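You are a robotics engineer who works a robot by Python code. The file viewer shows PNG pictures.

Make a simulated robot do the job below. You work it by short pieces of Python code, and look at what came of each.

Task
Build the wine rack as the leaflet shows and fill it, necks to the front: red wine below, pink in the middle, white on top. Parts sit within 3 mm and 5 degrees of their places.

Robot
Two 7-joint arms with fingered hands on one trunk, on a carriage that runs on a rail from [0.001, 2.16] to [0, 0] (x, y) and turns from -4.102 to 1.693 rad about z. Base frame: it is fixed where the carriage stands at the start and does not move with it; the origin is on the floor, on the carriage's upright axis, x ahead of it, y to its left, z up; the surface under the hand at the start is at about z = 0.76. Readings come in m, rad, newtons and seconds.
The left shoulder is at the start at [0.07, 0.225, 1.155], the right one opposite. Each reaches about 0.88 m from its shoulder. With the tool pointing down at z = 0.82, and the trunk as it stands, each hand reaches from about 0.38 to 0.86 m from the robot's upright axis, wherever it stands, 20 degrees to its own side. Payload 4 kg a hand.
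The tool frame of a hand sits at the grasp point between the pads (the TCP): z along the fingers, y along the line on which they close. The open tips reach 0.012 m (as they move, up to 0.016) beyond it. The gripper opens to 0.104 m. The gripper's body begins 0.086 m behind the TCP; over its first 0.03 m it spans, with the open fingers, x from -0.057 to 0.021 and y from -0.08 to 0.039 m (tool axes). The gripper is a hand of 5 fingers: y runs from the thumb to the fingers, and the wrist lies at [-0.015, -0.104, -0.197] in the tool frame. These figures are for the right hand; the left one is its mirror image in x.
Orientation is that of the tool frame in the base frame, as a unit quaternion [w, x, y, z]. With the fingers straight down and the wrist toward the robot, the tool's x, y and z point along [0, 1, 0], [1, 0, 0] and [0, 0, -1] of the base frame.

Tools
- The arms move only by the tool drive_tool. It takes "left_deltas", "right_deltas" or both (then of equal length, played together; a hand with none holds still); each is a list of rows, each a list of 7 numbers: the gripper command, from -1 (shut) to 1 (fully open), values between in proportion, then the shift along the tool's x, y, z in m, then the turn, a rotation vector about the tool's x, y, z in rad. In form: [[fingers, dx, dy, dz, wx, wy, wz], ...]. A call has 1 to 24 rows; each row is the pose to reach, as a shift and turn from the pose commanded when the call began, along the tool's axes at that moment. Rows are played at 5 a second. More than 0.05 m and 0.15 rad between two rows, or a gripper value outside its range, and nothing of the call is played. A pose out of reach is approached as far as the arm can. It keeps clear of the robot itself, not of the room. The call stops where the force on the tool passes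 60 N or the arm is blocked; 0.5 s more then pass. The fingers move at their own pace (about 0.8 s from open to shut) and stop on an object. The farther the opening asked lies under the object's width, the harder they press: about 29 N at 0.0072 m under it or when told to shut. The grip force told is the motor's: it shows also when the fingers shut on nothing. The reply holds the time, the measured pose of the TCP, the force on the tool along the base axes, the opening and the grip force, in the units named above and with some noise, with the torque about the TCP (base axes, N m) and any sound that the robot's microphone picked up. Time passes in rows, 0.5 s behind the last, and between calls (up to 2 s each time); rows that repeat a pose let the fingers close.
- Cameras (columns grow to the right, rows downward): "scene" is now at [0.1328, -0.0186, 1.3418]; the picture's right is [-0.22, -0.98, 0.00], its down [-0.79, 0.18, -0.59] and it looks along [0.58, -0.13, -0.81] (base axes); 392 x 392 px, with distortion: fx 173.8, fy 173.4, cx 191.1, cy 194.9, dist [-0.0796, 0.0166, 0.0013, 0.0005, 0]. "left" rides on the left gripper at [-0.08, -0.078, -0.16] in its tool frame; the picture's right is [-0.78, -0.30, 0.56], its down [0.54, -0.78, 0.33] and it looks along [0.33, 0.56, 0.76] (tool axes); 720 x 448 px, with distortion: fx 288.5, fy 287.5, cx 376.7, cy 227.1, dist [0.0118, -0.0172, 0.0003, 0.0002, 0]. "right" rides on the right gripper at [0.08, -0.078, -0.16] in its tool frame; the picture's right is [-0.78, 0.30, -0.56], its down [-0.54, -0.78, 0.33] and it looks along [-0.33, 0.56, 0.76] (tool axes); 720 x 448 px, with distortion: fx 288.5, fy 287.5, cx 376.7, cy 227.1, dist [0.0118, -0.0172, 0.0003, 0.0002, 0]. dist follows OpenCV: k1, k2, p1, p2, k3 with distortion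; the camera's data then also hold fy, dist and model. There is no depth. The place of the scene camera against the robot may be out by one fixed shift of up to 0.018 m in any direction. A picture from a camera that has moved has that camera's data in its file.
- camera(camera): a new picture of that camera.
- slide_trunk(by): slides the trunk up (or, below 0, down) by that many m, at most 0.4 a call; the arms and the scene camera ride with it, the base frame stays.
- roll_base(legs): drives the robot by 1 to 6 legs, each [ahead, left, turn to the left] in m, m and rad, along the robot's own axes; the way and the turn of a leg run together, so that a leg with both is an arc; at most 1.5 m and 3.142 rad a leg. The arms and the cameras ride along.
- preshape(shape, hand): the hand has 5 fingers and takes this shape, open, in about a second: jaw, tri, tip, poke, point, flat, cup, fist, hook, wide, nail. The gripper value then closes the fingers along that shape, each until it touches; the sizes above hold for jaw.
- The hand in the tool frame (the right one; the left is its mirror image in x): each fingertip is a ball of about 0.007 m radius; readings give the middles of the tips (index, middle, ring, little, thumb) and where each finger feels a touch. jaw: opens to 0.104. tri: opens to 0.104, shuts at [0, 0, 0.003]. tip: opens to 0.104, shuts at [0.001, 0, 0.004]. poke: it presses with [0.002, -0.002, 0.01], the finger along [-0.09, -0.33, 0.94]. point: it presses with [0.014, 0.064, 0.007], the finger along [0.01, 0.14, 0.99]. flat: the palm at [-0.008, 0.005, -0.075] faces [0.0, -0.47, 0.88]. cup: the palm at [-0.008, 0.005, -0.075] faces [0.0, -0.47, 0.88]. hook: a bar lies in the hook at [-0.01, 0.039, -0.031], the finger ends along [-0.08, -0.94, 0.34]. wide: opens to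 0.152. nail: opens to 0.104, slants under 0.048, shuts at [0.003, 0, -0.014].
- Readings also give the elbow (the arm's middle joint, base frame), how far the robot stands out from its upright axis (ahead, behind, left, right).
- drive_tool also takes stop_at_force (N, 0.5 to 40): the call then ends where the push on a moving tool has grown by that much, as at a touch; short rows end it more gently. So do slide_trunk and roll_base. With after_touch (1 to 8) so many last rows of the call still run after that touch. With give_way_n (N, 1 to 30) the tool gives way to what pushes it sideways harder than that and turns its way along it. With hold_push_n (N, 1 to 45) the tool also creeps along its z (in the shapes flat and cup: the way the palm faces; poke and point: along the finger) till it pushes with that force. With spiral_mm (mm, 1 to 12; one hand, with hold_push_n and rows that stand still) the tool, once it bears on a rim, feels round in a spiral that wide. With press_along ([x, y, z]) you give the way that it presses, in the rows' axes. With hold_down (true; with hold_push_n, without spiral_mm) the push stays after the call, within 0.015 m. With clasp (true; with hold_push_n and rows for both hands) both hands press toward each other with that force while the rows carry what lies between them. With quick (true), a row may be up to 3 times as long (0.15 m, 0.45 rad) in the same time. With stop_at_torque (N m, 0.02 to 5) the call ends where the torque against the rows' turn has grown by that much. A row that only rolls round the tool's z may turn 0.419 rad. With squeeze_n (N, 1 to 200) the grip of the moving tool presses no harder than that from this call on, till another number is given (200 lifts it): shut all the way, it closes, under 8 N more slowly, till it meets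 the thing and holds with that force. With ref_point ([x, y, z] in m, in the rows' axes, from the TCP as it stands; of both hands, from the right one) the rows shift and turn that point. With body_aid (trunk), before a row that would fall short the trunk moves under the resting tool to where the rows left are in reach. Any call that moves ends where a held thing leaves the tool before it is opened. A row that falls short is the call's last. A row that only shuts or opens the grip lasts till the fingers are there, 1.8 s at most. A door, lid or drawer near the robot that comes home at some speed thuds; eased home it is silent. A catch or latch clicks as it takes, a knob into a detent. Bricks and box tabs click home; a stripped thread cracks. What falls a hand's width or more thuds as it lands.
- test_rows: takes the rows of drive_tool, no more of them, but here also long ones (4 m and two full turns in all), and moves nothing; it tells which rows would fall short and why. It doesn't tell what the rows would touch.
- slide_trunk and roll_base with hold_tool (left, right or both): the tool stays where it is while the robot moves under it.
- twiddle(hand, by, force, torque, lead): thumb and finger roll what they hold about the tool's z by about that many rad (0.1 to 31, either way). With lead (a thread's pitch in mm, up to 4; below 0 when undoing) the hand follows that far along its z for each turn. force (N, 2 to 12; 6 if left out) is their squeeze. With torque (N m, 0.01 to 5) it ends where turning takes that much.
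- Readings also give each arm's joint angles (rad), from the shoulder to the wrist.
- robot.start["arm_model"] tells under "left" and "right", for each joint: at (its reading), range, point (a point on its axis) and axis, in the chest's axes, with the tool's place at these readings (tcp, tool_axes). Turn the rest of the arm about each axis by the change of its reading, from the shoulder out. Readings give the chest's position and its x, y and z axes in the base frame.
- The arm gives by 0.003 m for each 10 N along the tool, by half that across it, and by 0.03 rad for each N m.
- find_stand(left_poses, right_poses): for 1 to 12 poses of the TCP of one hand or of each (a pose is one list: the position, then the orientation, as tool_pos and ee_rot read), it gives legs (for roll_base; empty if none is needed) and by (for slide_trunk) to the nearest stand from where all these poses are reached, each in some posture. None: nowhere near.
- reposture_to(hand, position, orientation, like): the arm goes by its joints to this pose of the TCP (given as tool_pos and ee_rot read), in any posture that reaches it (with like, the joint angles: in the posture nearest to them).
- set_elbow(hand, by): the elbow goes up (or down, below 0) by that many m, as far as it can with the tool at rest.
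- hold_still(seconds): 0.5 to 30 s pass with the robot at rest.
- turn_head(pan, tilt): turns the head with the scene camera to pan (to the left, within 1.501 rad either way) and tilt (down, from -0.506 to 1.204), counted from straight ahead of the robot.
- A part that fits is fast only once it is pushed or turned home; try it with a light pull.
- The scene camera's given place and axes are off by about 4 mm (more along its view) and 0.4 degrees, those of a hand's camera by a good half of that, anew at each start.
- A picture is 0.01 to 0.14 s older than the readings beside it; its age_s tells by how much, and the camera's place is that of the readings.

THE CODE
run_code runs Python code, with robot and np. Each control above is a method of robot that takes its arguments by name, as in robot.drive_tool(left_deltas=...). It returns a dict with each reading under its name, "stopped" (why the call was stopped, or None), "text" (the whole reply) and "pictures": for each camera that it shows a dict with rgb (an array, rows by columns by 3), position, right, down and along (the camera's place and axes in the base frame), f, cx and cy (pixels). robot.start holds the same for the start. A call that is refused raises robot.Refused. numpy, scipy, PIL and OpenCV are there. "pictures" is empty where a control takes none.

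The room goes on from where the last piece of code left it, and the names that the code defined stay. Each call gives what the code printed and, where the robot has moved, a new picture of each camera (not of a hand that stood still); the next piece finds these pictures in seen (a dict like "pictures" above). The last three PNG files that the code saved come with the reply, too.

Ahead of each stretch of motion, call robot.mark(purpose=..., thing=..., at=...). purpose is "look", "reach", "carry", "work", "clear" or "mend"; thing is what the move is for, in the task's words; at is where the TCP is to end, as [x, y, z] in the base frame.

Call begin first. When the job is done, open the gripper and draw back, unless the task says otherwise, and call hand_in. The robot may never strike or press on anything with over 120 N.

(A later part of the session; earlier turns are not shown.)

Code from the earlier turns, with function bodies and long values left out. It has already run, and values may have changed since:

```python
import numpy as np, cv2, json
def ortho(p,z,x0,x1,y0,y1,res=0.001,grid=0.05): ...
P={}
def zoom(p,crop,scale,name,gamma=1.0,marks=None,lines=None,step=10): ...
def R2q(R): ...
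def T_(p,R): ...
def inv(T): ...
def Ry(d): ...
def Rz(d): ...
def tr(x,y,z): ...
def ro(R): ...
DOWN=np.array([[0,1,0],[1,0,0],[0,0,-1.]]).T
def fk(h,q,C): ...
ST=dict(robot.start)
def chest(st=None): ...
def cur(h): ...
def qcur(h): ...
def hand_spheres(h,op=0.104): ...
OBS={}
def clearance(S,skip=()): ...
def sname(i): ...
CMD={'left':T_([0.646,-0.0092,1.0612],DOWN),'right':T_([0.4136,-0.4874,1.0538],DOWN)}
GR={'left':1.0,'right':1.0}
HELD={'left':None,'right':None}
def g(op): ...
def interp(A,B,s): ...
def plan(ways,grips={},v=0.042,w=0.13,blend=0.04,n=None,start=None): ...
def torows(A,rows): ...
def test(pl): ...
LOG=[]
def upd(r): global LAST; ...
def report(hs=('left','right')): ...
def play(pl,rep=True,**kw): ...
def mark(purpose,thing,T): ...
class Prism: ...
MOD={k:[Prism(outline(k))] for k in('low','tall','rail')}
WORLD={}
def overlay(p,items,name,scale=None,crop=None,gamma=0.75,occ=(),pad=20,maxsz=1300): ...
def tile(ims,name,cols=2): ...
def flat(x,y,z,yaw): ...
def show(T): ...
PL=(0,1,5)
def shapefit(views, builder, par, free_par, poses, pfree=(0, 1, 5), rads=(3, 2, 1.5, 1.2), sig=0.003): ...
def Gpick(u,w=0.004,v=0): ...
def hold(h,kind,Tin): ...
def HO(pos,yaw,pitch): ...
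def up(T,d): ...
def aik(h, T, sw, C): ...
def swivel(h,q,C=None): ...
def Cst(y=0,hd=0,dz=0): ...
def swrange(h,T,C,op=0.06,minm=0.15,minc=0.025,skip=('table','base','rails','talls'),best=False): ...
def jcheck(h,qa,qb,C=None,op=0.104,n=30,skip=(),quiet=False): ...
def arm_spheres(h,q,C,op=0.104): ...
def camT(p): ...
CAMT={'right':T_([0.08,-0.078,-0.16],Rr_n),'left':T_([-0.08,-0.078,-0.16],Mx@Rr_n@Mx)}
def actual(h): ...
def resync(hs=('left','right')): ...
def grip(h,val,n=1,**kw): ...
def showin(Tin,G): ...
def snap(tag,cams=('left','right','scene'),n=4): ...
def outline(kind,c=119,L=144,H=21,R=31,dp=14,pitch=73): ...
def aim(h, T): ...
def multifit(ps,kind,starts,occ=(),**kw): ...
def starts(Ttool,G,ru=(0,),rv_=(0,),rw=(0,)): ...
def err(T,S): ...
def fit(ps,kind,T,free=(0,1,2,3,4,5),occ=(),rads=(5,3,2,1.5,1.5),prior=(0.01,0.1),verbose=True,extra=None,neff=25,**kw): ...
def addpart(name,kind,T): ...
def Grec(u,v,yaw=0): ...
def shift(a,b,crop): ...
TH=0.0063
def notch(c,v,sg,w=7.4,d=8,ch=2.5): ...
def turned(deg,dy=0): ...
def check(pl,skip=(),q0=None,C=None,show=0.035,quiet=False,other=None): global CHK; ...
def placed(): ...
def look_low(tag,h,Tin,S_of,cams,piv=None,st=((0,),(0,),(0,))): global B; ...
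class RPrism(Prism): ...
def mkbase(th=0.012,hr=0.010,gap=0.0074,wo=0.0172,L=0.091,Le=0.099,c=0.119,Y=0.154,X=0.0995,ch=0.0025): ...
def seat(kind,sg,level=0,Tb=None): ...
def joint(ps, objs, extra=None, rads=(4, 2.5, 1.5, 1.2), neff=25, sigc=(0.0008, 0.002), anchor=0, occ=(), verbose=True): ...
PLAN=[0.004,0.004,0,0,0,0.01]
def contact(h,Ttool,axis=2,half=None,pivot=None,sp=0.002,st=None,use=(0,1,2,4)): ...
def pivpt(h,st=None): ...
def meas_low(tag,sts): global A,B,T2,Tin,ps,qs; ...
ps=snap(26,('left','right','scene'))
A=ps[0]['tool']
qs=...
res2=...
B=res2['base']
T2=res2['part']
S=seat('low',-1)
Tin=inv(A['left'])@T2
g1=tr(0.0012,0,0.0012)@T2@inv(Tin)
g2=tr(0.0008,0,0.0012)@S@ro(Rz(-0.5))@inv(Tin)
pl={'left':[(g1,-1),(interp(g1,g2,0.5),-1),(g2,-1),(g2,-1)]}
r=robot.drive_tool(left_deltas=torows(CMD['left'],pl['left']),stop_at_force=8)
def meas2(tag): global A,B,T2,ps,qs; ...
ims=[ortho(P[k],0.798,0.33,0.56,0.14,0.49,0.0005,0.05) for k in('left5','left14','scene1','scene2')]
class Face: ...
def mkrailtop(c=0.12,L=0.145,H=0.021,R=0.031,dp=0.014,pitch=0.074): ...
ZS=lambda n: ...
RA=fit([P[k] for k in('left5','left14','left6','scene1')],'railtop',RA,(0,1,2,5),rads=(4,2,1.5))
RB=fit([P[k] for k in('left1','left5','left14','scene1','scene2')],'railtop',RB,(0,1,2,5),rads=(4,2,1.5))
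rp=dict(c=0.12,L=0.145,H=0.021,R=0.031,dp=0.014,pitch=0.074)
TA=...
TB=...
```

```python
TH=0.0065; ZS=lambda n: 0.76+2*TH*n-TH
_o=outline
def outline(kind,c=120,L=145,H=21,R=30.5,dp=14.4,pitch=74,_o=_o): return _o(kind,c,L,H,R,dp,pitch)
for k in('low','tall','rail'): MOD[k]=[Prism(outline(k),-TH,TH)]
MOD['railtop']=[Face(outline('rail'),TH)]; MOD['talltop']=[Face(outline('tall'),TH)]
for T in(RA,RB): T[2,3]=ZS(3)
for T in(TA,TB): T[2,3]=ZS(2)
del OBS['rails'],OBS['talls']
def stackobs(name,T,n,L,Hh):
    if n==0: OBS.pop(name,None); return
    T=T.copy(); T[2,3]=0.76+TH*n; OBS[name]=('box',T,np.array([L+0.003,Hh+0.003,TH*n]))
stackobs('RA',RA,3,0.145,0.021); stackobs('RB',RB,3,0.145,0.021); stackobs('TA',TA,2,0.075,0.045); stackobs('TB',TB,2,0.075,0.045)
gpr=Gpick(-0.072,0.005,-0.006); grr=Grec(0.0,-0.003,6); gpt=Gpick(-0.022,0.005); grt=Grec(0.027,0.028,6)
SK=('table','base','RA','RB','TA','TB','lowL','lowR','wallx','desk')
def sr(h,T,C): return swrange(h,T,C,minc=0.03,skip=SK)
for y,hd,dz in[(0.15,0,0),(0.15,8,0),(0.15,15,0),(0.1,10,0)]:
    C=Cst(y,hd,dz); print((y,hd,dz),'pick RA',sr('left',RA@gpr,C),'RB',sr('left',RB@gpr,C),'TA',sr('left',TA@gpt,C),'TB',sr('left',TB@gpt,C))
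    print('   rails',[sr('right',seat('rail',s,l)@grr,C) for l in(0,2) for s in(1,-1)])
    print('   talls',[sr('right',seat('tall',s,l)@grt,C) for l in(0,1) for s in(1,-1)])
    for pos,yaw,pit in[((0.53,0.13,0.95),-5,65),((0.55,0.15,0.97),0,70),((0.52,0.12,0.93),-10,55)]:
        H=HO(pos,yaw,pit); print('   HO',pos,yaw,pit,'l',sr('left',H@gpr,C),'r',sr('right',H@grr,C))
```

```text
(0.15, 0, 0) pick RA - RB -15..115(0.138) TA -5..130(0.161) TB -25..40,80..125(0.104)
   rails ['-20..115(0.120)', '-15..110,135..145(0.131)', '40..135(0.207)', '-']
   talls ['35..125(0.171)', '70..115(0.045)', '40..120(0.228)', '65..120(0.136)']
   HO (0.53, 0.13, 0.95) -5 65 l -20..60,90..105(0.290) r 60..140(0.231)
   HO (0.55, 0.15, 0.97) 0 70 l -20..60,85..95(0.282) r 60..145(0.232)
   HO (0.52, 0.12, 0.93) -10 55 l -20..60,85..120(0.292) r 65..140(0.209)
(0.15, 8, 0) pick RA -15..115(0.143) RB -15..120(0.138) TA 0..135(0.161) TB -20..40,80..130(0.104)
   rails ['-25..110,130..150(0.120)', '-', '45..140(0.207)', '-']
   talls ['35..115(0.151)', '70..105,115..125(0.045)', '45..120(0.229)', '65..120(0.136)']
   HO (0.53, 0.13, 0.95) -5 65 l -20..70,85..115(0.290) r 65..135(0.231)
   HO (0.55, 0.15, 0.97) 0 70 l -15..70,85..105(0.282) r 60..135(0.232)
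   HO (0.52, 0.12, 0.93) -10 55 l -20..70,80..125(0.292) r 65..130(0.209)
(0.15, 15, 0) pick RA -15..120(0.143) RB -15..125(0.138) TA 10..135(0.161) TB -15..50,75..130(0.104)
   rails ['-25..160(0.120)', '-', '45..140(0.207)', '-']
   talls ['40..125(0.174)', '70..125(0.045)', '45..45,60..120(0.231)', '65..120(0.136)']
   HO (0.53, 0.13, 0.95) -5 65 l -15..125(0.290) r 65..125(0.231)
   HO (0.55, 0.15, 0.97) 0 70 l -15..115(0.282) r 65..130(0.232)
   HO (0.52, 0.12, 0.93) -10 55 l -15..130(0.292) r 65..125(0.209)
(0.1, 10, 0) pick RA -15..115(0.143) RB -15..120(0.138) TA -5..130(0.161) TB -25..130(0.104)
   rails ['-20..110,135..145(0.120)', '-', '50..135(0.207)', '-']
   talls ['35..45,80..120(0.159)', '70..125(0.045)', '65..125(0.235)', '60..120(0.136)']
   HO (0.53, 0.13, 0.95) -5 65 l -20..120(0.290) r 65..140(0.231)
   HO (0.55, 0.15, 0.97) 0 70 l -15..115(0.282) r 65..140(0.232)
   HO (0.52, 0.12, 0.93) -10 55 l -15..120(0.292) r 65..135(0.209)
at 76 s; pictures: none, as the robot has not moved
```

```python
for y,hd,dz in[(0.15,0,0.1),(0.15,0,0.18),(0.15,-5,0.1)]:
    C=Cst(y,hd,dz); print((y,hd,dz),'pick RA',sr('left',RA@gpr,C),'RB',sr('left',RB@gpr,C),'TA',sr('left',TA@gpt,C),'TB',sr('left',TB@gpt,C))
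    print('   rails',[sr('right',seat('rail',s,l)@grr,C) for l in(0,1,2) for s in(1,-1)])
    print('   talls',[sr('right',seat('tall',s,l)@grt,C) for l in(0,1) for s in(1,-1)])
    for pos,yaw,pit in[((0.53,0.13,0.95),-5,65),((0.53,0.13,1.0),-5,70),((0.52,0.12,0.93),-10,55)]:
        H=HO(pos,yaw,pit); print('   HO',pos,yaw,pit,'l',sr('left',H@gpr,C),'r',sr('right',H@grr,C))
hd=np.degrees(ST['robot x, y, heading'][2]); M=turned(-hd); print(hd)
HELD['left']=None
Q=inv(M)@up(RB@gpr,0.10); print(Q[:3,3])
L0_=CMD['left']; GR['left']=g(0.036)
pl=plan({'left':[up(L0_,0.1),T_([0.52,-0.05,0.93],interp(L0_,Q,0.6)[:3,:3]),Q]},blend=0.08); q=check(pl,show=0.06); GR['left']=-1
for s in np.linspace(0,1,7):
    Ms=turned(-hd*s); print([(h,sorted([(round(v[0],3),k,sname(v[1])) for k,v in clearance(arm_spheres(h,q[h],Ms@chest(),0.06)).items()])[0]) for h in q])
```

```text
(0.15, 0, 0.1) pick RA -10..120(0.143) RB -15..120(0.138) TA -10..125(0.161) TB -25..130(0.104)
   rails ['-20..125(0.120)', '-15..120(0.131)', '-20..115(0.154)', '-15..110,135..145(0.149)', '15..135(0.207)', '-']
   talls ['20..125(0.187)', '45..125(0.045)', '35..125(0.252)', '55..115(0.136)']
   HO (0.53, 0.13, 0.95) -5 65 l -25..105(0.290) r 40..135(0.231)
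   HO (0.53, 0.13, 1.0) -5 70 l -25..100(0.306) r 50..140(0.266)
   HO (0.52, 0.12, 0.93) -10 55 l -25..115(0.292) r 45..135(0.209)
(0.15, 0, 0.18) pick RA -10..125(0.143) RB -15..125(0.138) TA -15..125(0.161) TB -35..135(0.104)
   rails ['-20..130(0.120)', '-15..130(0.131)', '-20..120(0.154)', '-15..120(0.149)', '-20..115,140..140(0.207)', '-15..110,125..145(0.199)']
   talls ['5..125(0.197)', '30..125(0.045)', '25..125(0.253)', '45..125(0.136)']
   HO (0.53, 0.13, 0.95) -5 65 l -15..105(0.290) r -5..135(0.231)
   HO (0.53, 0.13, 1.0) -5 70 l -10..100(0.294) r 25..135(0.266)
   HO (0.52, 0.12, 0.93) -10 55 l -25..110(0.292) r 10..130(0.209)
(0.15, -5, 0.1) pick RA -5..120(0.143) RB -15..120(0.138) TA -15..125(0.161) TB -30..130(0.104)
   rails ['-20..125(0.120)', '-15..120(0.131)', '-20..120(0.154)', '-15..115(0.149)', '5..115,125..130(0.207)', '30..135(0.199)']
   talls ['20..125(0.186)', '40..125(0.045)', '35..125(0.251)', '55..120(0.136)']
   HO (0.53, 0.13, 0.95) -5 65 l -25..100(0.290) r 35..140(0.231)
   HO (0.53, 0.13, 1.0) -5 70 l -25..95(0.306) r 50..145(0.266)
   HO (0.52, 0.12, 0.93) -10 55 l -25..115(0.292) r 40..135(0.209)
-22.459945569128273
[0.5269 0.2066 0.8975]
rows 16 self (0.087, 'cam', 'finger0.0', 1)
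  left margin 0.18 err 0.0000 0.000 q [ 1.39  1.22 -1.6   2.33  0.77 -1.27  1.32] sw 92 elbow [0.39 0.57 1.13]
  near: [('l', 'lowR', 0.009, 'thumb.0', 0), ('l', 'base', 0.021, 'thumb.0', 0), ('l', 'table', 0.043, 'thumb.0', 0)]
[('left', (0.089, 'RB', 'thumb.0')), ('right', (0.076, 'w1', 'finger2.0'))]
[('left', (0.089, 'RB', 'thumb.0')), ('right', (0.086, 'w1', 'finger2.0'))]
[('left', (0.089, 'RB', 'thumb.0')), ('right', (0.1, 'w1', 'finger3.0'))]
[('left', (0.089, 'RB', 'thumb.0')), ('right', (0.123, 'w1', 'finger3.0'))]
[('left', (0.089, 'RB', 'thumb.0')), ('right', (0.151, 'w1', 'finger3.0'))]
[('left', (0.089, 'RB', 'finger0.0')), ('right', (0.163, 'lowL', 'thumb.0'))]
[('left', (0.087, 'RB', 'finger0.0')), ('right', (0.151, 'lowL', 'thumb.0'))]
at 76 s; pictures: none, as the robot has not moved
```

```python
L0_=CMD['left']; mark('clear','low side',up(L0_,0.15))
play({'left':[(L0_,g(0.036))]*3},rep=False); print(ST['left_opening'],ST.get('left_touch'))
def trunk(by):
    r=robot.slide_trunk(by=by); upd(r); print('trunk',r['stopped'],ST['chest position'])
    for h in CMD: CMD[h]=up(CMD[h],by)
def basego(ahead,left,deg,hold=None):
    C0=chest(); r=robot.roll_base(legs=[[ahead,left,float(np.radians(deg))]],**({'hold_tool':hold} if hold else {})); upd(r); print('base',r['stopped'],ST['robot x, y, heading']); resync()
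if not any(ST.get('left_touch') or []):
    trunk(0.15)
    mark('reach','rail',RB@gpr)
    basego(0,0,-hd); report()
    ps=snap(28)
    def rackobjs(sig=[0.001,0.001,0.0008,0.02,0.008,0.008]):
        Bq=WORLD['base'][1]; d={'base':dict(kind='base',T=Bq,sig=PLAN)}
        for k,(kind,T) in WORLD.items():
            if k!='base': d[k]=dict(kind=kind,T=inv(Bq)@T,sig=sig,parent='base')
        return d
    res,qs=joint([ps[0],ps[2]],rackobjs(),rads=(3,2,1.5,1.2)); B=res['base']; print(show(B)); err(res['lowL'],seat('low',1,Tb=B)); err(res['lowR'],seat('low',-1,Tb=B))
    overlay(qs[0],[(WORLD[k][0],res[k]) for k in res],'a.png')
```

```text
0.0362 [[-0.0066, 0.0039, 0.0046], [0.0102, 0.0013, 0.0043], [0.027, 0.0005, 0.0015], [0.0419, -0.0008, -0.0126], [0.0007, -0.0112, 0.0035]]
at 78 s; pictures: scene, left
```

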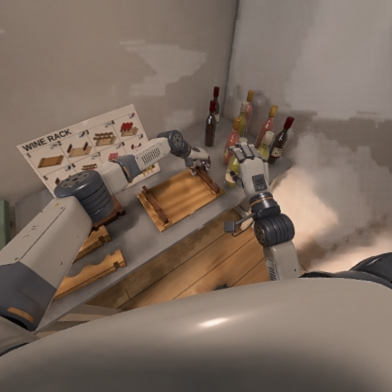

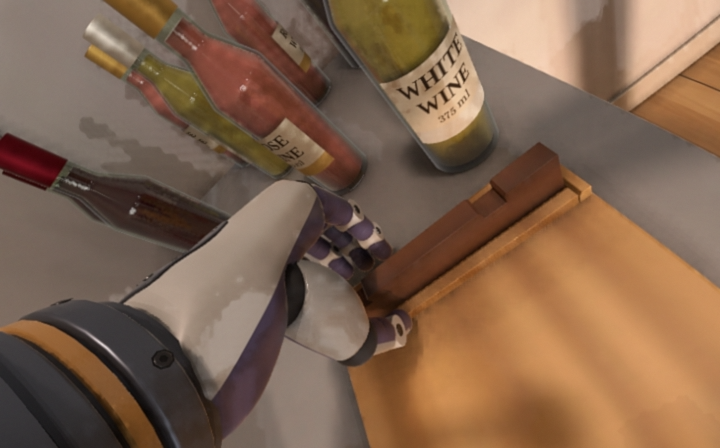

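```python
def upd(r):
    global LAST
    LAST=r; LOG.append({k:v for k,v in r.items() if k!='pictures'})
    for h in('left','right'): ST[h+'_touch']=None
    for k,v in r.items():
        if k not in('pictures',): ST[k]=v
print(LAST.get('left_touch'))
def rackobjs(sig=[0.001,0.001,0.0008,0.02,0.008,0.008]):
    Bq=WORLD['base'][1]; d={'base':dict(kind='base',T=Bq,sig=PLAN)}
    for k,(kind,T) in WORLD.items():
        if k!='base': d[k]=dict(kind=kind,T=inv(Bq)@T,sig=sig,parent='base')
    return d
if not LAST.get('left_touch'):
    trunk(0.15)
    mark('reach','rail',RB@gpr)
    basego(0,0,-hd); report()
    ps=snap(28)
    res,qs=joint([ps[0],ps[2]],rackobjs(),rads=(3,2,1.5,1.2)); B=res['base']; print(show(B)); err(res['lowL'],seat('low',1,Tb=B)); err(res['lowR'],seat('low',-1,Tb=B))
    overlay(qs[0],[(WORLD[k][0],res[k]) for k in res],'a.png')
```

```text
None
trunk None [-0.0, 0.1478, 1.3032]
base None [-0.0039, 0.147, -0.014]
left pos [ 0.6296 -0.0298  0.9497] off mm [2.7 1.6 1.1] deg [-0.  -0.1 -0.1] F [0.2, 0.5, 0.9] M [0.01, -0.03, 0.02] open 0.0362 grip 0.0 q [ 1.23 -0.12 -1.44  0.69  1.69 -0.82 -0.7 ] elbow [0.39 0.31 1.19]
right pos [ 0.4673 -0.0757  1.1456] off mm [-0.1  0.4  1. ] deg [-0.2  0.1  0.1] F [0.4, -0.6, -0.1] M [-0.03, 0.0, 0.04] open 0.0618 grip 0.0 q [-0.38  0.08  0.03  2.47  0.08 -0.26  0.02] elbow [-0.04 -0.11  0.99]
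   t: 81.8 | chest position: [0.0008, 0.1469, 1.3038]
l/base 446 0.34 | l/lowL 135 0.29 | l/lowR 167 0.15 | s/base 612 0.28 | s/lowL 199 0.38 | s/lowR 36 0.48
 cams [[0.0, 0.0, 0.0], [1.4, 0.3, 0.9]]
[ 0.4843 -0.1266  0.76  ] yaw 90.08
part - seat: mm [ 1.  -0.6  0.5] deg [ 1.12 -0.09 -0.08]
part - seat: mm [ 0.1 -0.6  0.7] deg [ 0.5   0.2  -0.06]
at 82 s; pictures: scene, right, left, a.png
```

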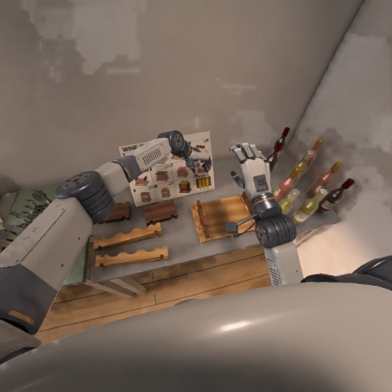

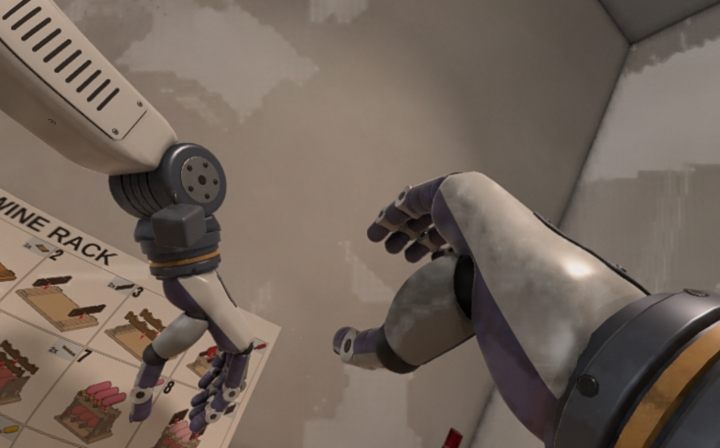

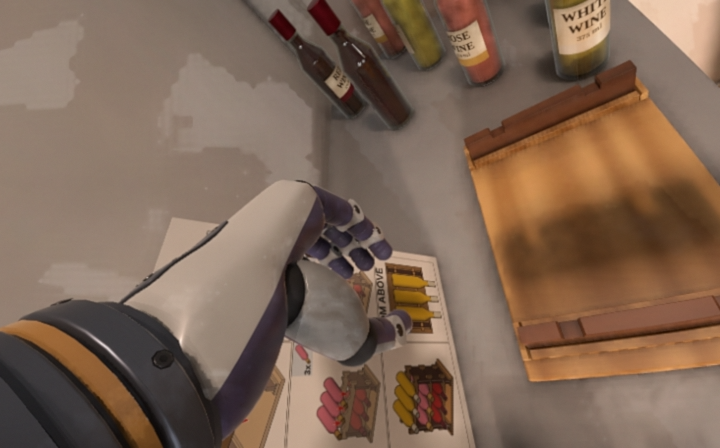

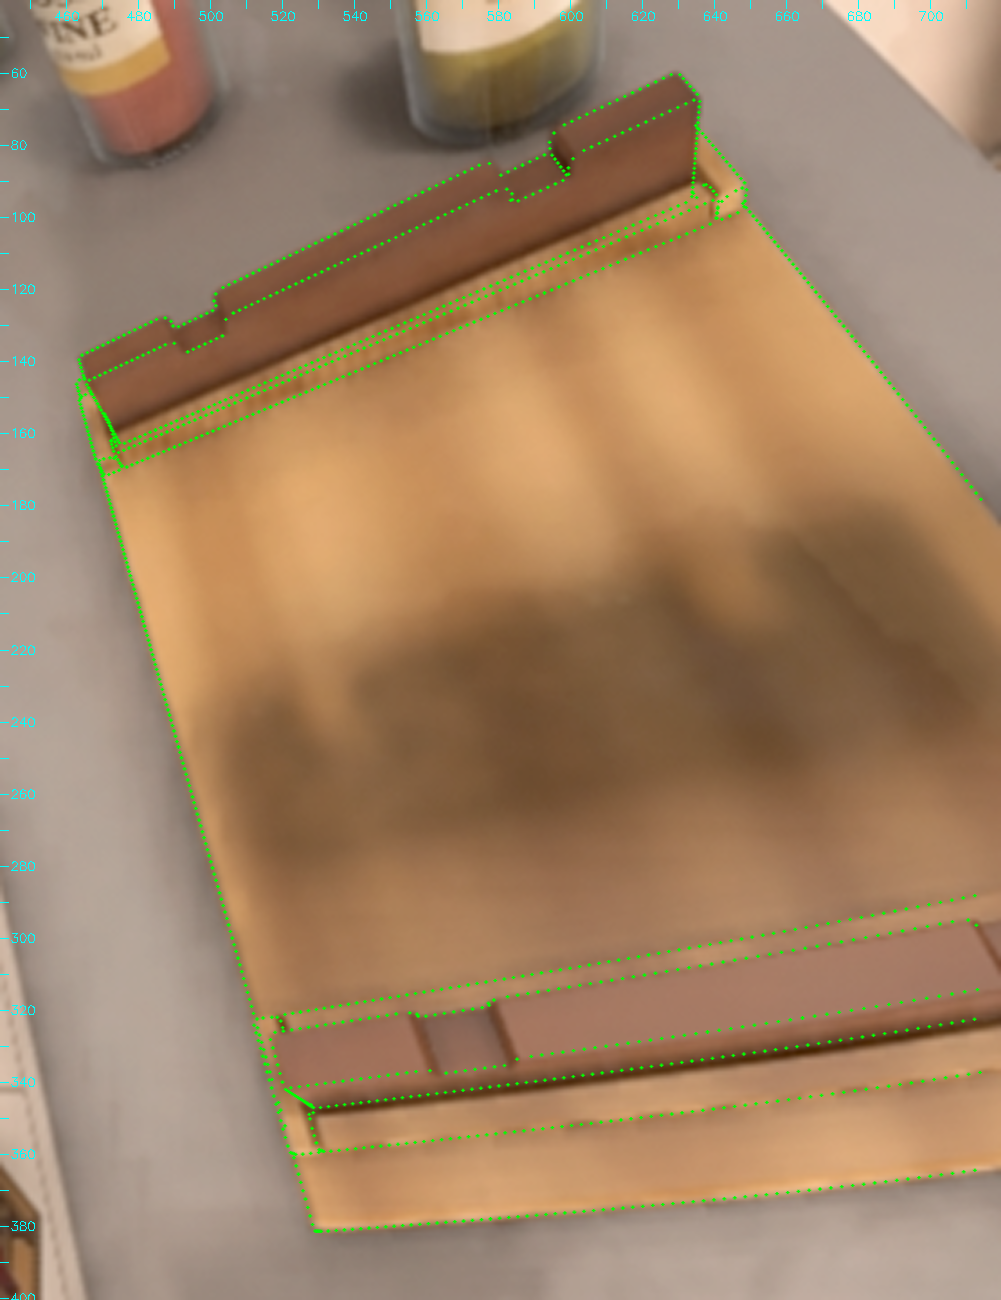

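```python
WORLD['base']=('base',B); addpart('lowL','low',res['lowL']); addpart('lowR','low',res['lowR'])
r=robot.preshape(shape='tri',hand='left'); upd(r); GR['left']=1.0; print(ST['left_fingertips'],ST['left_opening'],ST['left_shape']); report(('left',))
H=HO((0.53,0.12,0.98),-5,66); Tg=RB@gpr
pl=plan({'left':[T_([0.55,0.25,0.93],interp(CMD['left'],Tg,0.7)[:3,:3]),up(Tg,0.09),up(Tg,0.035)],'right':[T_([0.46,-0.04,1.12],Ry(-30)@DOWN),H@grr@tr(0,0,-0.075)]},{'left':g(0.048),'right':g(0.04)},blend=0.08); q=check(pl,show=0.05); test(pl)
p2=plan({'left':[Tg,up(Tg,0.08),H@gpr],'right':H@grr},start={'left':up(Tg,0.035),'right':H@grr@tr(0,0,-0.075)},grips={'left':g(0.03),'right':g(0.04)},blend=[0,0,0.06,0]); q=check(p2,q0=q,skip=('RB',),show=0.05)
S=seat('rail',1)
p3=plan({'right':[up(S@grr,0.1),S@grr],'left':H@gpr@tr(0.01,0,-0.06)},start={'right':H@grr,'left':H@gpr}); q=check(p3,q0=q,show=0.05)
```

```text
[[-0.0087, 0.057, 0.0034], [0.0083, 0.058, 0.0041], [0.0254, -0.007, -0.0518], [0.0356, -0.0094, -0.0556], [-0.0003, -0.0591, 0.002]] 0.0979 tri
left pos [ 0.6287 -0.0284  0.9495] off mm [1.8 3.  0.9] deg [-0.  -0.1  0. ] F [-0.4, -0.9, -0.8] M [-0.01, 0.02, 0.02] open 0.0979 grip 0.1 q [ 1.23 -0.12 -1.44  0.69  1.69 -0.82 -0.7 ] elbow [0.39 0.31 1.19]
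   t: 82.8 | chest position: [0.0009, 0.1485, 1.3035]
rows 15 self (0.104, 'cam', 'finger0.0', 0)
  left margin 0.35 err 0.0000 0.000 q [ 0.78  1.05 -1.54  1.97  0.2  -0.99  1.51] sw 95 elbow [0.21 0.66 1.17]
  right margin 0.03 err 0.0415 0.035 q [ 0.7  -0.37 -0.12  1.5  -0.25 -1.98  0.16] sw -11 elbow [0.29 0.05 1.07]
  near: [('l', 'RB', 0.022, 'finger1.0', 14), ('l', 'RA', 0.031, 'thumb.0', 14)]
  test: right hand would fall short: row 3, 4, 5, 6, 7, 8, 9, 10, 11, 12 (row 3: joint 4 at its end (1 is at the shoulder); short by 0.01 m and 0.157 rad; the last pose is in reach with the trunk moved by -0.2 m; with body_aid the robot looks for a place from which the rows are in reach)
rows 14 self (0.047, 'finger0.2', 'thumb.3', 13)
  left margin 0.36 err 0.0000 0.000 q [ 0.54  0.54 -1.49  1.81 -1.27 -1.34  1.85] sw 61 elbow [0.23 0.53 1.05]
  right margin 0.03 err 0.0130 0.027 q [ 0.54 -0.25 -0.28  1.6  -0.11 -1.95  0.29] sw -4 elbow [0.25 0.01 1.03]
  near: [('l', 'RA', 0.013, 'thumb.0', 0), ('l', 'table', 0.032, 'finger1.0', 1), ('l', 'desk', 0.045, 'finger3.0', 1)]
rows 11 self (0.055, 'finger0.1', 'thumb.4', 0)
  right margin 0.07 err 0.0000 0.000 q [ 0.08  0.25 -0.04  1.67  0.3  -1.09 -0.06] sw 19 elbow [ 0.11 -0.16  0.98]
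  left margin 0.50 err 0.0000 0.000 q [ 0.37  0.61 -1.4   2.01 -1.36 -1.32  1.73] sw 51 elbow [0.18 0.55 1.04]
  near: [('r', 'base', 0.02, 'finger1.0', 10), ('r', 'table', 0.042, 'finger1.0', 10)]
at 83 s; pictures: scene, left
```

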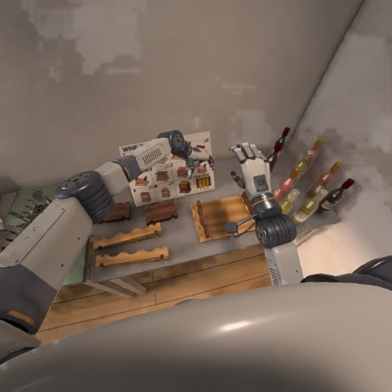

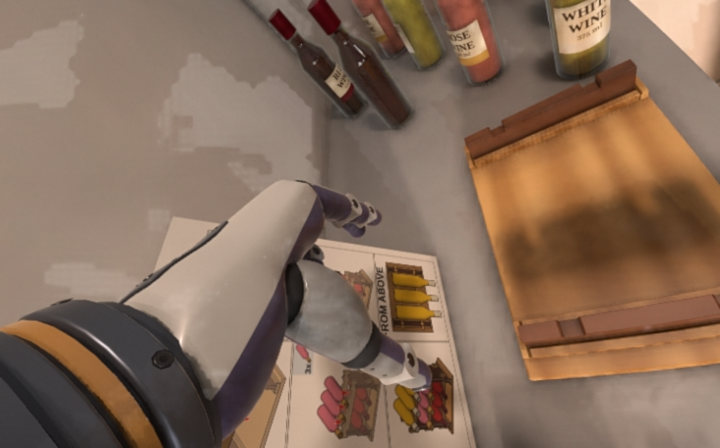

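```python
SHAPE={'left':'tri','right':'jaw'}
_hs=hand_spheres
def hand_spheres(h,op=0.104,_hs=_hs):
    S=_hs('right',op).copy()
    if SHAPE[h]=='tri':
        S[0:10,0]+=0.003*np.tile([1,0.75,0.5,0.25,0],2)
        for i,x in((10,-0.026),(15,-0.038)):
            S[i:i+5]=[(x,-0.008,-0.052,0.008),(x,0.008,-0.042,0.009),(x,0.028,-0.042,0.010),(x-0.003,0.036,-0.06,0.011),(x-0.005,0.03,-0.08,0.012)]
    if h=='left': S[:,0]*=-1
    return S
SHAPE['right']='tri'
gpr=Gpick(-0.074,0.004,-0.0065); grr=Grec(0.0,-0.003,0); Tg=RB@gpr
print(swivel('right',qcur('right')))
for sw in(45,60,75,90):
    for q0 in aik('right',CMD['right'],sw,chest()):
        if q0[5]<0 and abs(q0[6])<2.3:
            print('sw',sw,q0.round(2),fk('right',q0,chest())[1][3])
            pl=plan({'right':[H@grr@tr(0,0,-0.075)]},{'right':g(0.04)},blend=0.08); q=check(pl,q0={'right':q0},show=0.05)
            p3=plan({'right':[H@grr,up(S@grr,0.1),S@grr]},start={'right':H@grr@tr(0,0,-0.075)}); q=check(p3,q0=q,show=0.08)
```

```text
7.151657064840918
sw 45 [-0.32  0.68 -0.26  2.47 -1.05 -0.64  1.41] [-0.0008 -0.2863  1.0433]
rows 15 self (-0.059, 'fore', 'palm', 14)
  right margin 0.03 err 0.0107 0.013 q [ 0.96  0.12 -0.76  1.5   0.58 -1.96  0.88] sw 38 elbow [ 0.35 -0.11  1.12]
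  near: []
rows 12 self (-0.065, 'fore', 'cam', 2)
  right margin 0.07 err 0.0000 0.000 q [ 0.37  0.8  -0.82  1.68  0.36 -0.91  0.82] sw 67 elbow [ 0.17 -0.31  1.08]
  near: [('r', 'base', 0.02, 'finger1.0', 11), ('r', 'table', 0.042, 'finger1.0', 11), ('r', 'lowR', 0.078, 'finger3.2', 11)]
sw 60 [-0.2   0.91 -0.45  2.47 -1.11 -0.86  1.58] [ 0.0384 -0.3392  1.0876]
rows 15 self (-0.059, 'fore', 'palm', 14)
  right margin 0.03 err 0.0107 0.013 q [ 0.96  0.12 -0.76  1.5   0.58 -1.96  0.88] sw 38 elbow [ 0.35 -0.11  1.12]
  near: []
rows 12 self (-0.065, 'fore', 'cam', 2)
  right margin 0.07 err 0.0000 0.000 q [ 0.37  0.8  -0.82  1.68  0.36 -0.91  0.82] sw 67 elbow [ 0.17 -0.31  1.08]
  near: [('r', 'base', 0.02, 'finger1.0', 11), ('r', 'table', 0.042, 'finger1.0', 11), ('r', 'lowR', 0.078, 'finger3.2', 11)]
sw 75 [ 0.05  1.1  -0.77  2.47 -1.12 -1.09  1.72] [ 0.0869 -0.3752  1.1392]
rows 15 self (-0.059, 'fore', 'palm', 14)
  right margin 0.03 err 0.0107 0.013 q [ 1.    0.16 -0.84  1.5   0.67 -1.93  0.94] sw 43 elbow [ 0.36 -0.12  1.13]
  near: []
rows 12 self (-0.065, 'fore', 'cam', 2)
  right margin 0.11 err 0.0000 0.000 q [ 0.44  0.84 -0.93  1.68  0.37 -0.88  0.9 ] sw 72 elbow [ 0.18 -0.32  1.09]
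  near: [('r', 'base', 0.02, 'finger1.0', 11), ('r', 'table', 0.042, 'finger1.0', 11), ('r', 'lowR', 0.078, 'finger3.2', 11)]
sw 90 [ 0.59  1.22 -1.37  2.47 -1.1  -1.31  1.84] [ 0.1414 -0.3916  1.1945]
rows 15 self (-0.059, 'fore', 'palm', 14)
  right margin 0.03 err 0.0107 0.013 q [ 1.19  0.28 -1.13  1.5   0.95 -1.76  1.1 ] sw 62 elbow [ 0.38 -0.16  1.19]
  near: []
rows 12 self (-0.065, 'fore', 'cam', 2)
  right margin 0.27 err 0.0000 0.000 q [ 0.7   0.92 -1.3   1.68  0.37 -0.82  1.13] sw 86 elbow [ 0.21 -0.34  1.14]
  near: [('r', 'base', 0.02, 'finger1.0', 11), ('r', 'table', 0.042, 'finger1.0', 11), ('r', 'lowR', 0.078, 'finger3.2', 11)]
at 83 s; pictures: none, as the robot has not moved
```

```python
H=HO((0.53,0.07,0.97),-3,66)
pl=plan({'left':[T_([0.56,0.22,0.93],interp(CMD['left'],Tg,0.6)[:3,:3]),up(Tg,0.09),up(Tg,0.035)]},{'left':g(0.048)},blend=0.08); q=check(pl,show=0.05)
if test(pl) and CHK['self_'][0]>0.03:
    mark('reach','rail',Tg); play(pl); print(ST['left_fingertips'])
    W=H@grr@tr(0,0,-0.075); q=[q for q in aik('right',W,75,chest()) if q[5]<0 and abs(q[6])<2.3][0]; print(q)
    if jcheck('right',qcur('right'),q)>0.05:
        mark('reach','rail',H@grr)
        r=robot.preshape(shape='tri',hand='right'); upd(r); GR['right']=1.0
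        r=robot.reposture_to(hand='right',position=W[:3,3].tolist(),orientation=R2q(W[:3,:3]),like=q.tolist()); upd(r); CMD['right']=W; report(); print(swivel('right',qcur('right')))
    ps=snap(29); T1=fit(ps[:1],'railtop',RB,PL,rads=(4,2,1.5)); print(show(T1),show(RB)); overlay(ps[0],[('railtop',T1)],'a.png')
```

```text
rows 15 self (0.105, 'cam', 'finger0.0', 0)
  left margin 0.35 err 0.0000 0.000 q [ 0.77  1.05 -1.53  1.97  0.19 -0.99  1.51] sw 95 elbow [0.21 0.66 1.17]
  near: [('l', 'RB', 0.021, 'finger1.0', 14), ('l', 'RA', 0.029, 'thumb.0', 14)]
  test: every row is in reach
left pos [0.4688 0.4087 0.8316] off mm [4.4 3.  0.1] deg [-0.1 -0.3 -0.2] F [-0.6, 1.0, -0.8] M [0.0, -0.02, 0.01] open 0.0487 grip 0.0 q [ 0.83  1.06 -1.59  1.96  0.2  -0.96  1.53] elbow [0.21 0.66 1.18]
   t: 86.2 | left joints allow a turn about the tool's z of: [0.873, -2.094] | chest position: [-0.0001, 0.1489, 1.3019]
[[-0.0093, 0.0309, 0.0042], [0.0083, 0.0312, 0.0035], [0.0247, -0.0064, -0.0547], [0.037, -0.0092, -0.0624], [-0.0001, -0.032, 0.0033]]
[ 1.3002  0.4522 -1.3183  1.5659  1.1232 -1.594   1.0902]
    [('w1', (0.135, 'upper', 21)), ('leaf', (0.145, 'finger0.1', 29)), ('leafback', (0.164, 'finger0.2', 29))] path [[0.53, 0.1, 1.13], [0.52, 0.22, 1.09], [0.52, 0.2, 1.03]]
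left pos [0.4688 0.4084 0.8318] off mm [4.4 2.7 0.3] deg [-0.1 -0.3 -0.2] F [0.4, -0.8, 0.2] M [-0.02, 0.01, -0.03] open 0.0487 grip 0.2 q [ 0.83  1.06 -1.59  1.96  0.2  -0.96  1.53] elbow [0.21 0.66 1.18]
right pos [0.5596 0.0696 1.0367] off mm [0.4 1.1 0.9] deg [ 0.3 -0.  -0.1] F [-0.1, 0.2, -0.2] M [0.02, -0.01, 0.01] open 0.1016 grip 0.1 q [ 1.26  0.44 -1.28  1.56  1.09 -1.61  1.08] elbow [ 0.37 -0.21  1.21]
   t: 91.0 | chest position: [-0.0003, 0.1482, 1.3038]
72.5654066118857
 fit railtop n [152] med 0.14 moved [-0.2  0.6 -0.2] sd [0.11 0.05 0.04]
[0.4773 0.3327 0.7925] yaw 4.31 [0.4767 0.3324 0.7925] yaw 4.50
at 91 s; pictures: scene, right, left, a.png
```

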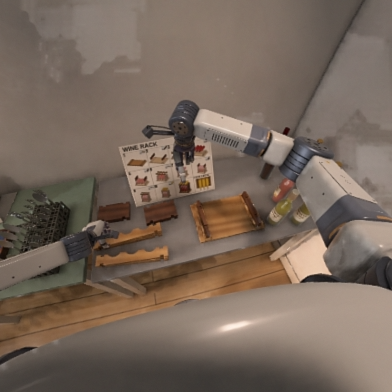

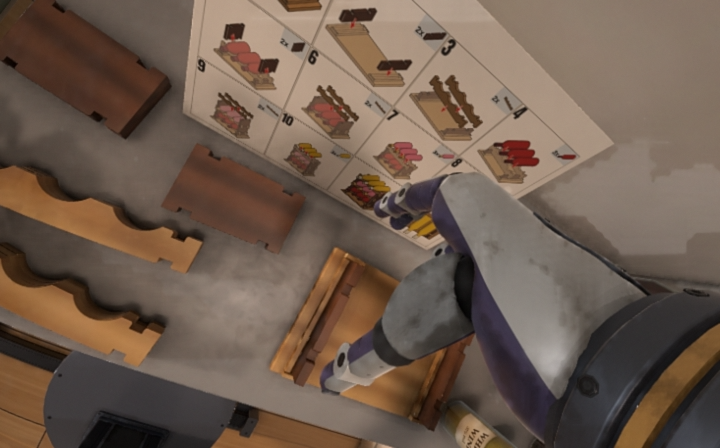

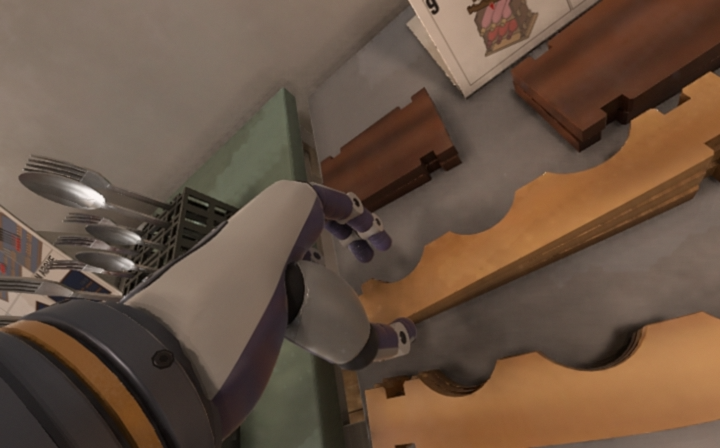

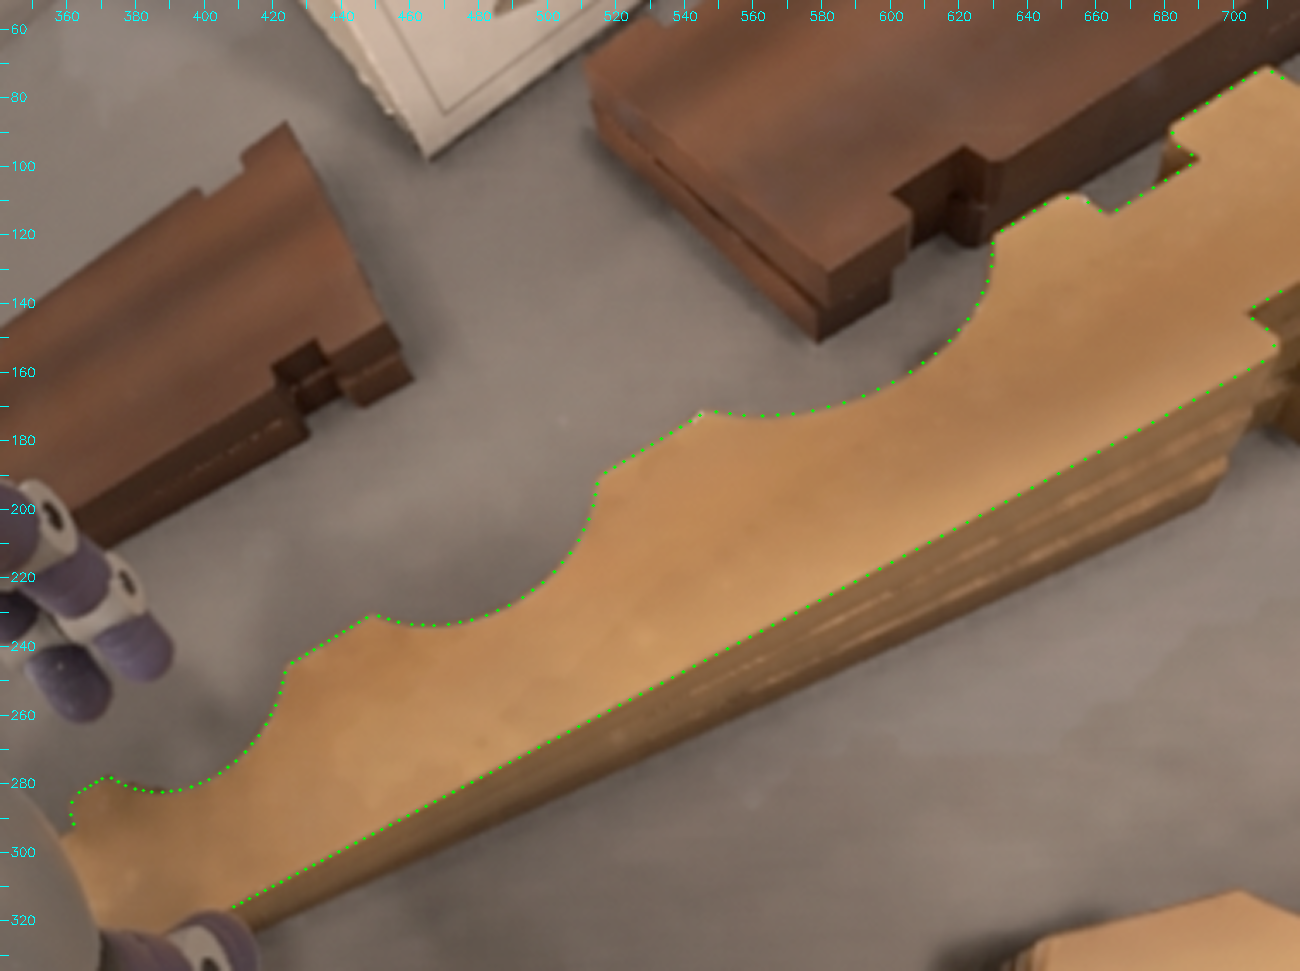

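```python
OBS['crate']=('box',tr(0.55,0.80,0.91),np.array([0.2,0.23,0.11]))
def actual(h):
    a=camT(robot.camera(camera=h)['pictures'][h])@inv(CAMT[h]); b=cur(h); return interp(a,b,0.4)
def pick(h,Tg,thing,squeeze=15,v=0.015):
    resync((h,)); pl=plan({h:Tg},v=v); mark('reach',thing,Tg)
    if not play(pl,rep=False): return False
    print('pick off',((inv(Tg)@actual(h))[:3,3]*1e3).round(1),ST[h+'_touch'])
    grip(h,-1,squeeze_n=squeeze); print(ST[h+'_fingertips'])
    tc=ST[h+'_touch'] or [None]*5
    return ST[h+'_grip_force']>0.7*squeeze and all(tc[i] is not None for i in(0,1,4))
RB=T1; gpr=Gpick(-0.074,0.0048,-0.0065); Tg=RB@gpr
ok=pick('left',Tg,'rail'); print(ok)
ps=snap(30,('left','right')); A=ps[0]['tool']
T1=fit(ps,'railtop',RB,rads=(5,3,2,1.5),prior=(0.004,0.03)); showin(inv(A['left'])@T1,gpr); print(show(T1)); overlay(ps[0],[('railtop',T1)],'a.png')
```

```text
pick off [-1.1 -2.6 -0.8] None
left pos [0.4637 0.4061 0.7988] off mm [-1.6  0.1  1.5] deg [-0.1  0.2 -0. ] F [-0.1, -0.4, 0.8] M [-0.02, 0.0, 0.03] open 0.0236 grip 12.1 q [ 0.76  1.01 -1.59  1.88  0.13 -0.93  1.57] elbow [0.22 0.65 1.16]
   t: 94.4 | left_mean force: [0.35, 0.18, -0.24] | left_touch: [[-0.011, 0.0153, 0.0038], [0.0118, 0.0147, 0.0039], -, -, [0.0001, -0.0143, 0.0027]] | right_mean force: [0.03, -0.07, -0.15] | left joints allow a turn about the tool's z of: [1.047, -2.094] | chest position: [-0.0001, 0.1483, 1.3038]
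[[-0.0097, 0.018, 0.0038], [0.0091, 0.019, 0.0036], [0.0255, -0.006, -0.061], [0.0356, -0.0069, -0.0668], [0.0003, -0.0186, 0.0035]]
True
 fit railtop n [135, 139] med 0.15 moved [-0.6 -2.1 -0.4 -0.6 -0.3  0.9] sd [0.12 0.08 0.14 0.23 0.11 0.05]
in hand: part moved (u,v,w) mm [-1.6  0.4 -1.2] deg [-0.5 -0.2  0.8]
[0.4752 0.3331 0.7921] yaw 5.23
at 94 s; pictures: scene, left, a.png
```

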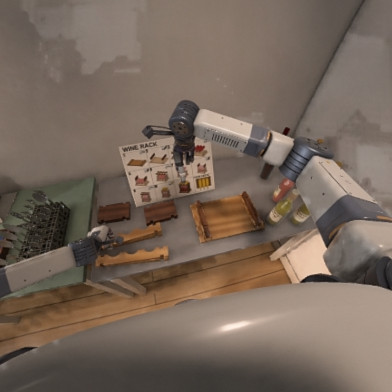

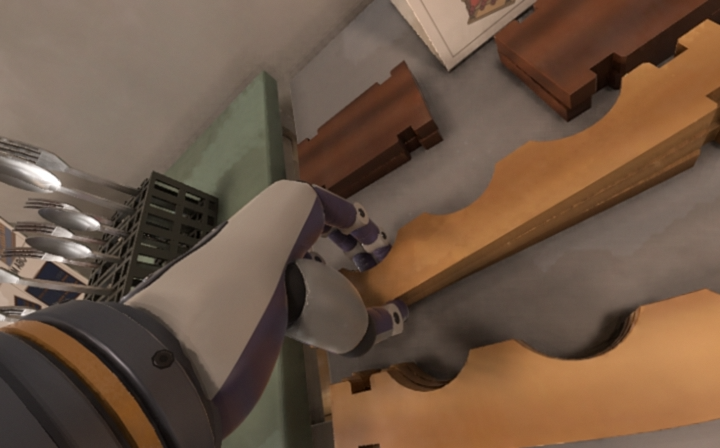

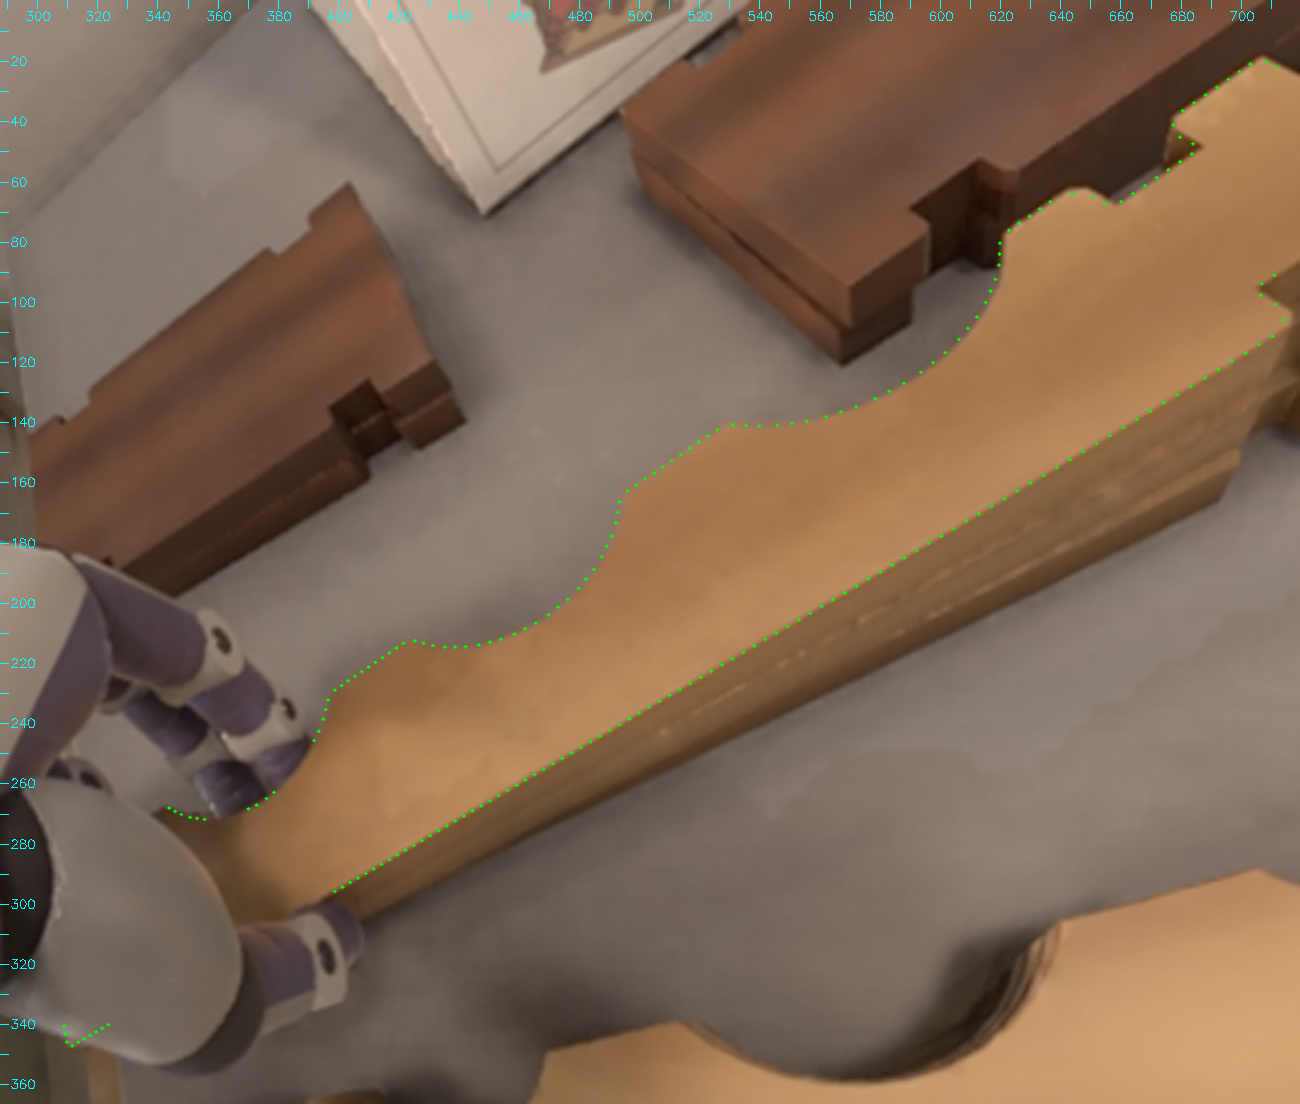

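```python
Tin=inv(A['left'])@T1; hold('left','rail',Tin); stackobs('RB',RB,2,0.145,0.021)
mark('carry','rail',H@inv(Tin))
play(plan({'left':up(CMD['left'],0.04)},v=0.015),squeeze_n=20)
ps=snap(31,('left','right')); A=ps[0]['tool']
T1=multifit(ps,'railtop',starts(A['left'],gpr,(0,),(0,4,8),(0,))); showin(inv(A['left'])@T1,gpr); overlay(ps[0],[('railtop',T1)],'a.png')
```

```text
left pos [0.4643 0.4059 0.8385] off mm [-1.  -0.1  1.2] deg [-0.   0.2  0.1] F [0.6, 0.5, -0.7] M [0.06, 0.02, -0.01] open 0.0209 grip 20.0 q [ 0.81  1.07 -1.56  1.99  0.21 -0.99  1.51] elbow [0.21 0.66 1.18]
   t: 95.8 | left_touch: [[-0.0106, 0.0136, 0.0037], [0.0105, 0.0146, 0.0028], -, -, [-0.0003, -0.0141, 0.0022]] | left joints allow a turn about the tool's z of: [0.873, -1.92] | chest position: [-0.0001, 0.1483, 1.3038]
scores [np.float64(0.67), np.float64(0.67), np.float64(0.43)]
 fit railtop n [137, 101] med 0.13 moved [ 0.1 -0.   0.  -0.1  0.1  0. ] sd [0.13 0.09 0.17 0.26 0.12 0.06]
in hand: part moved (u,v,w) mm [ -1.4  -0.3 -11.5] deg [-0.9  7.6  0.3]
at 96 s; pictures: scene, left, a.png
```

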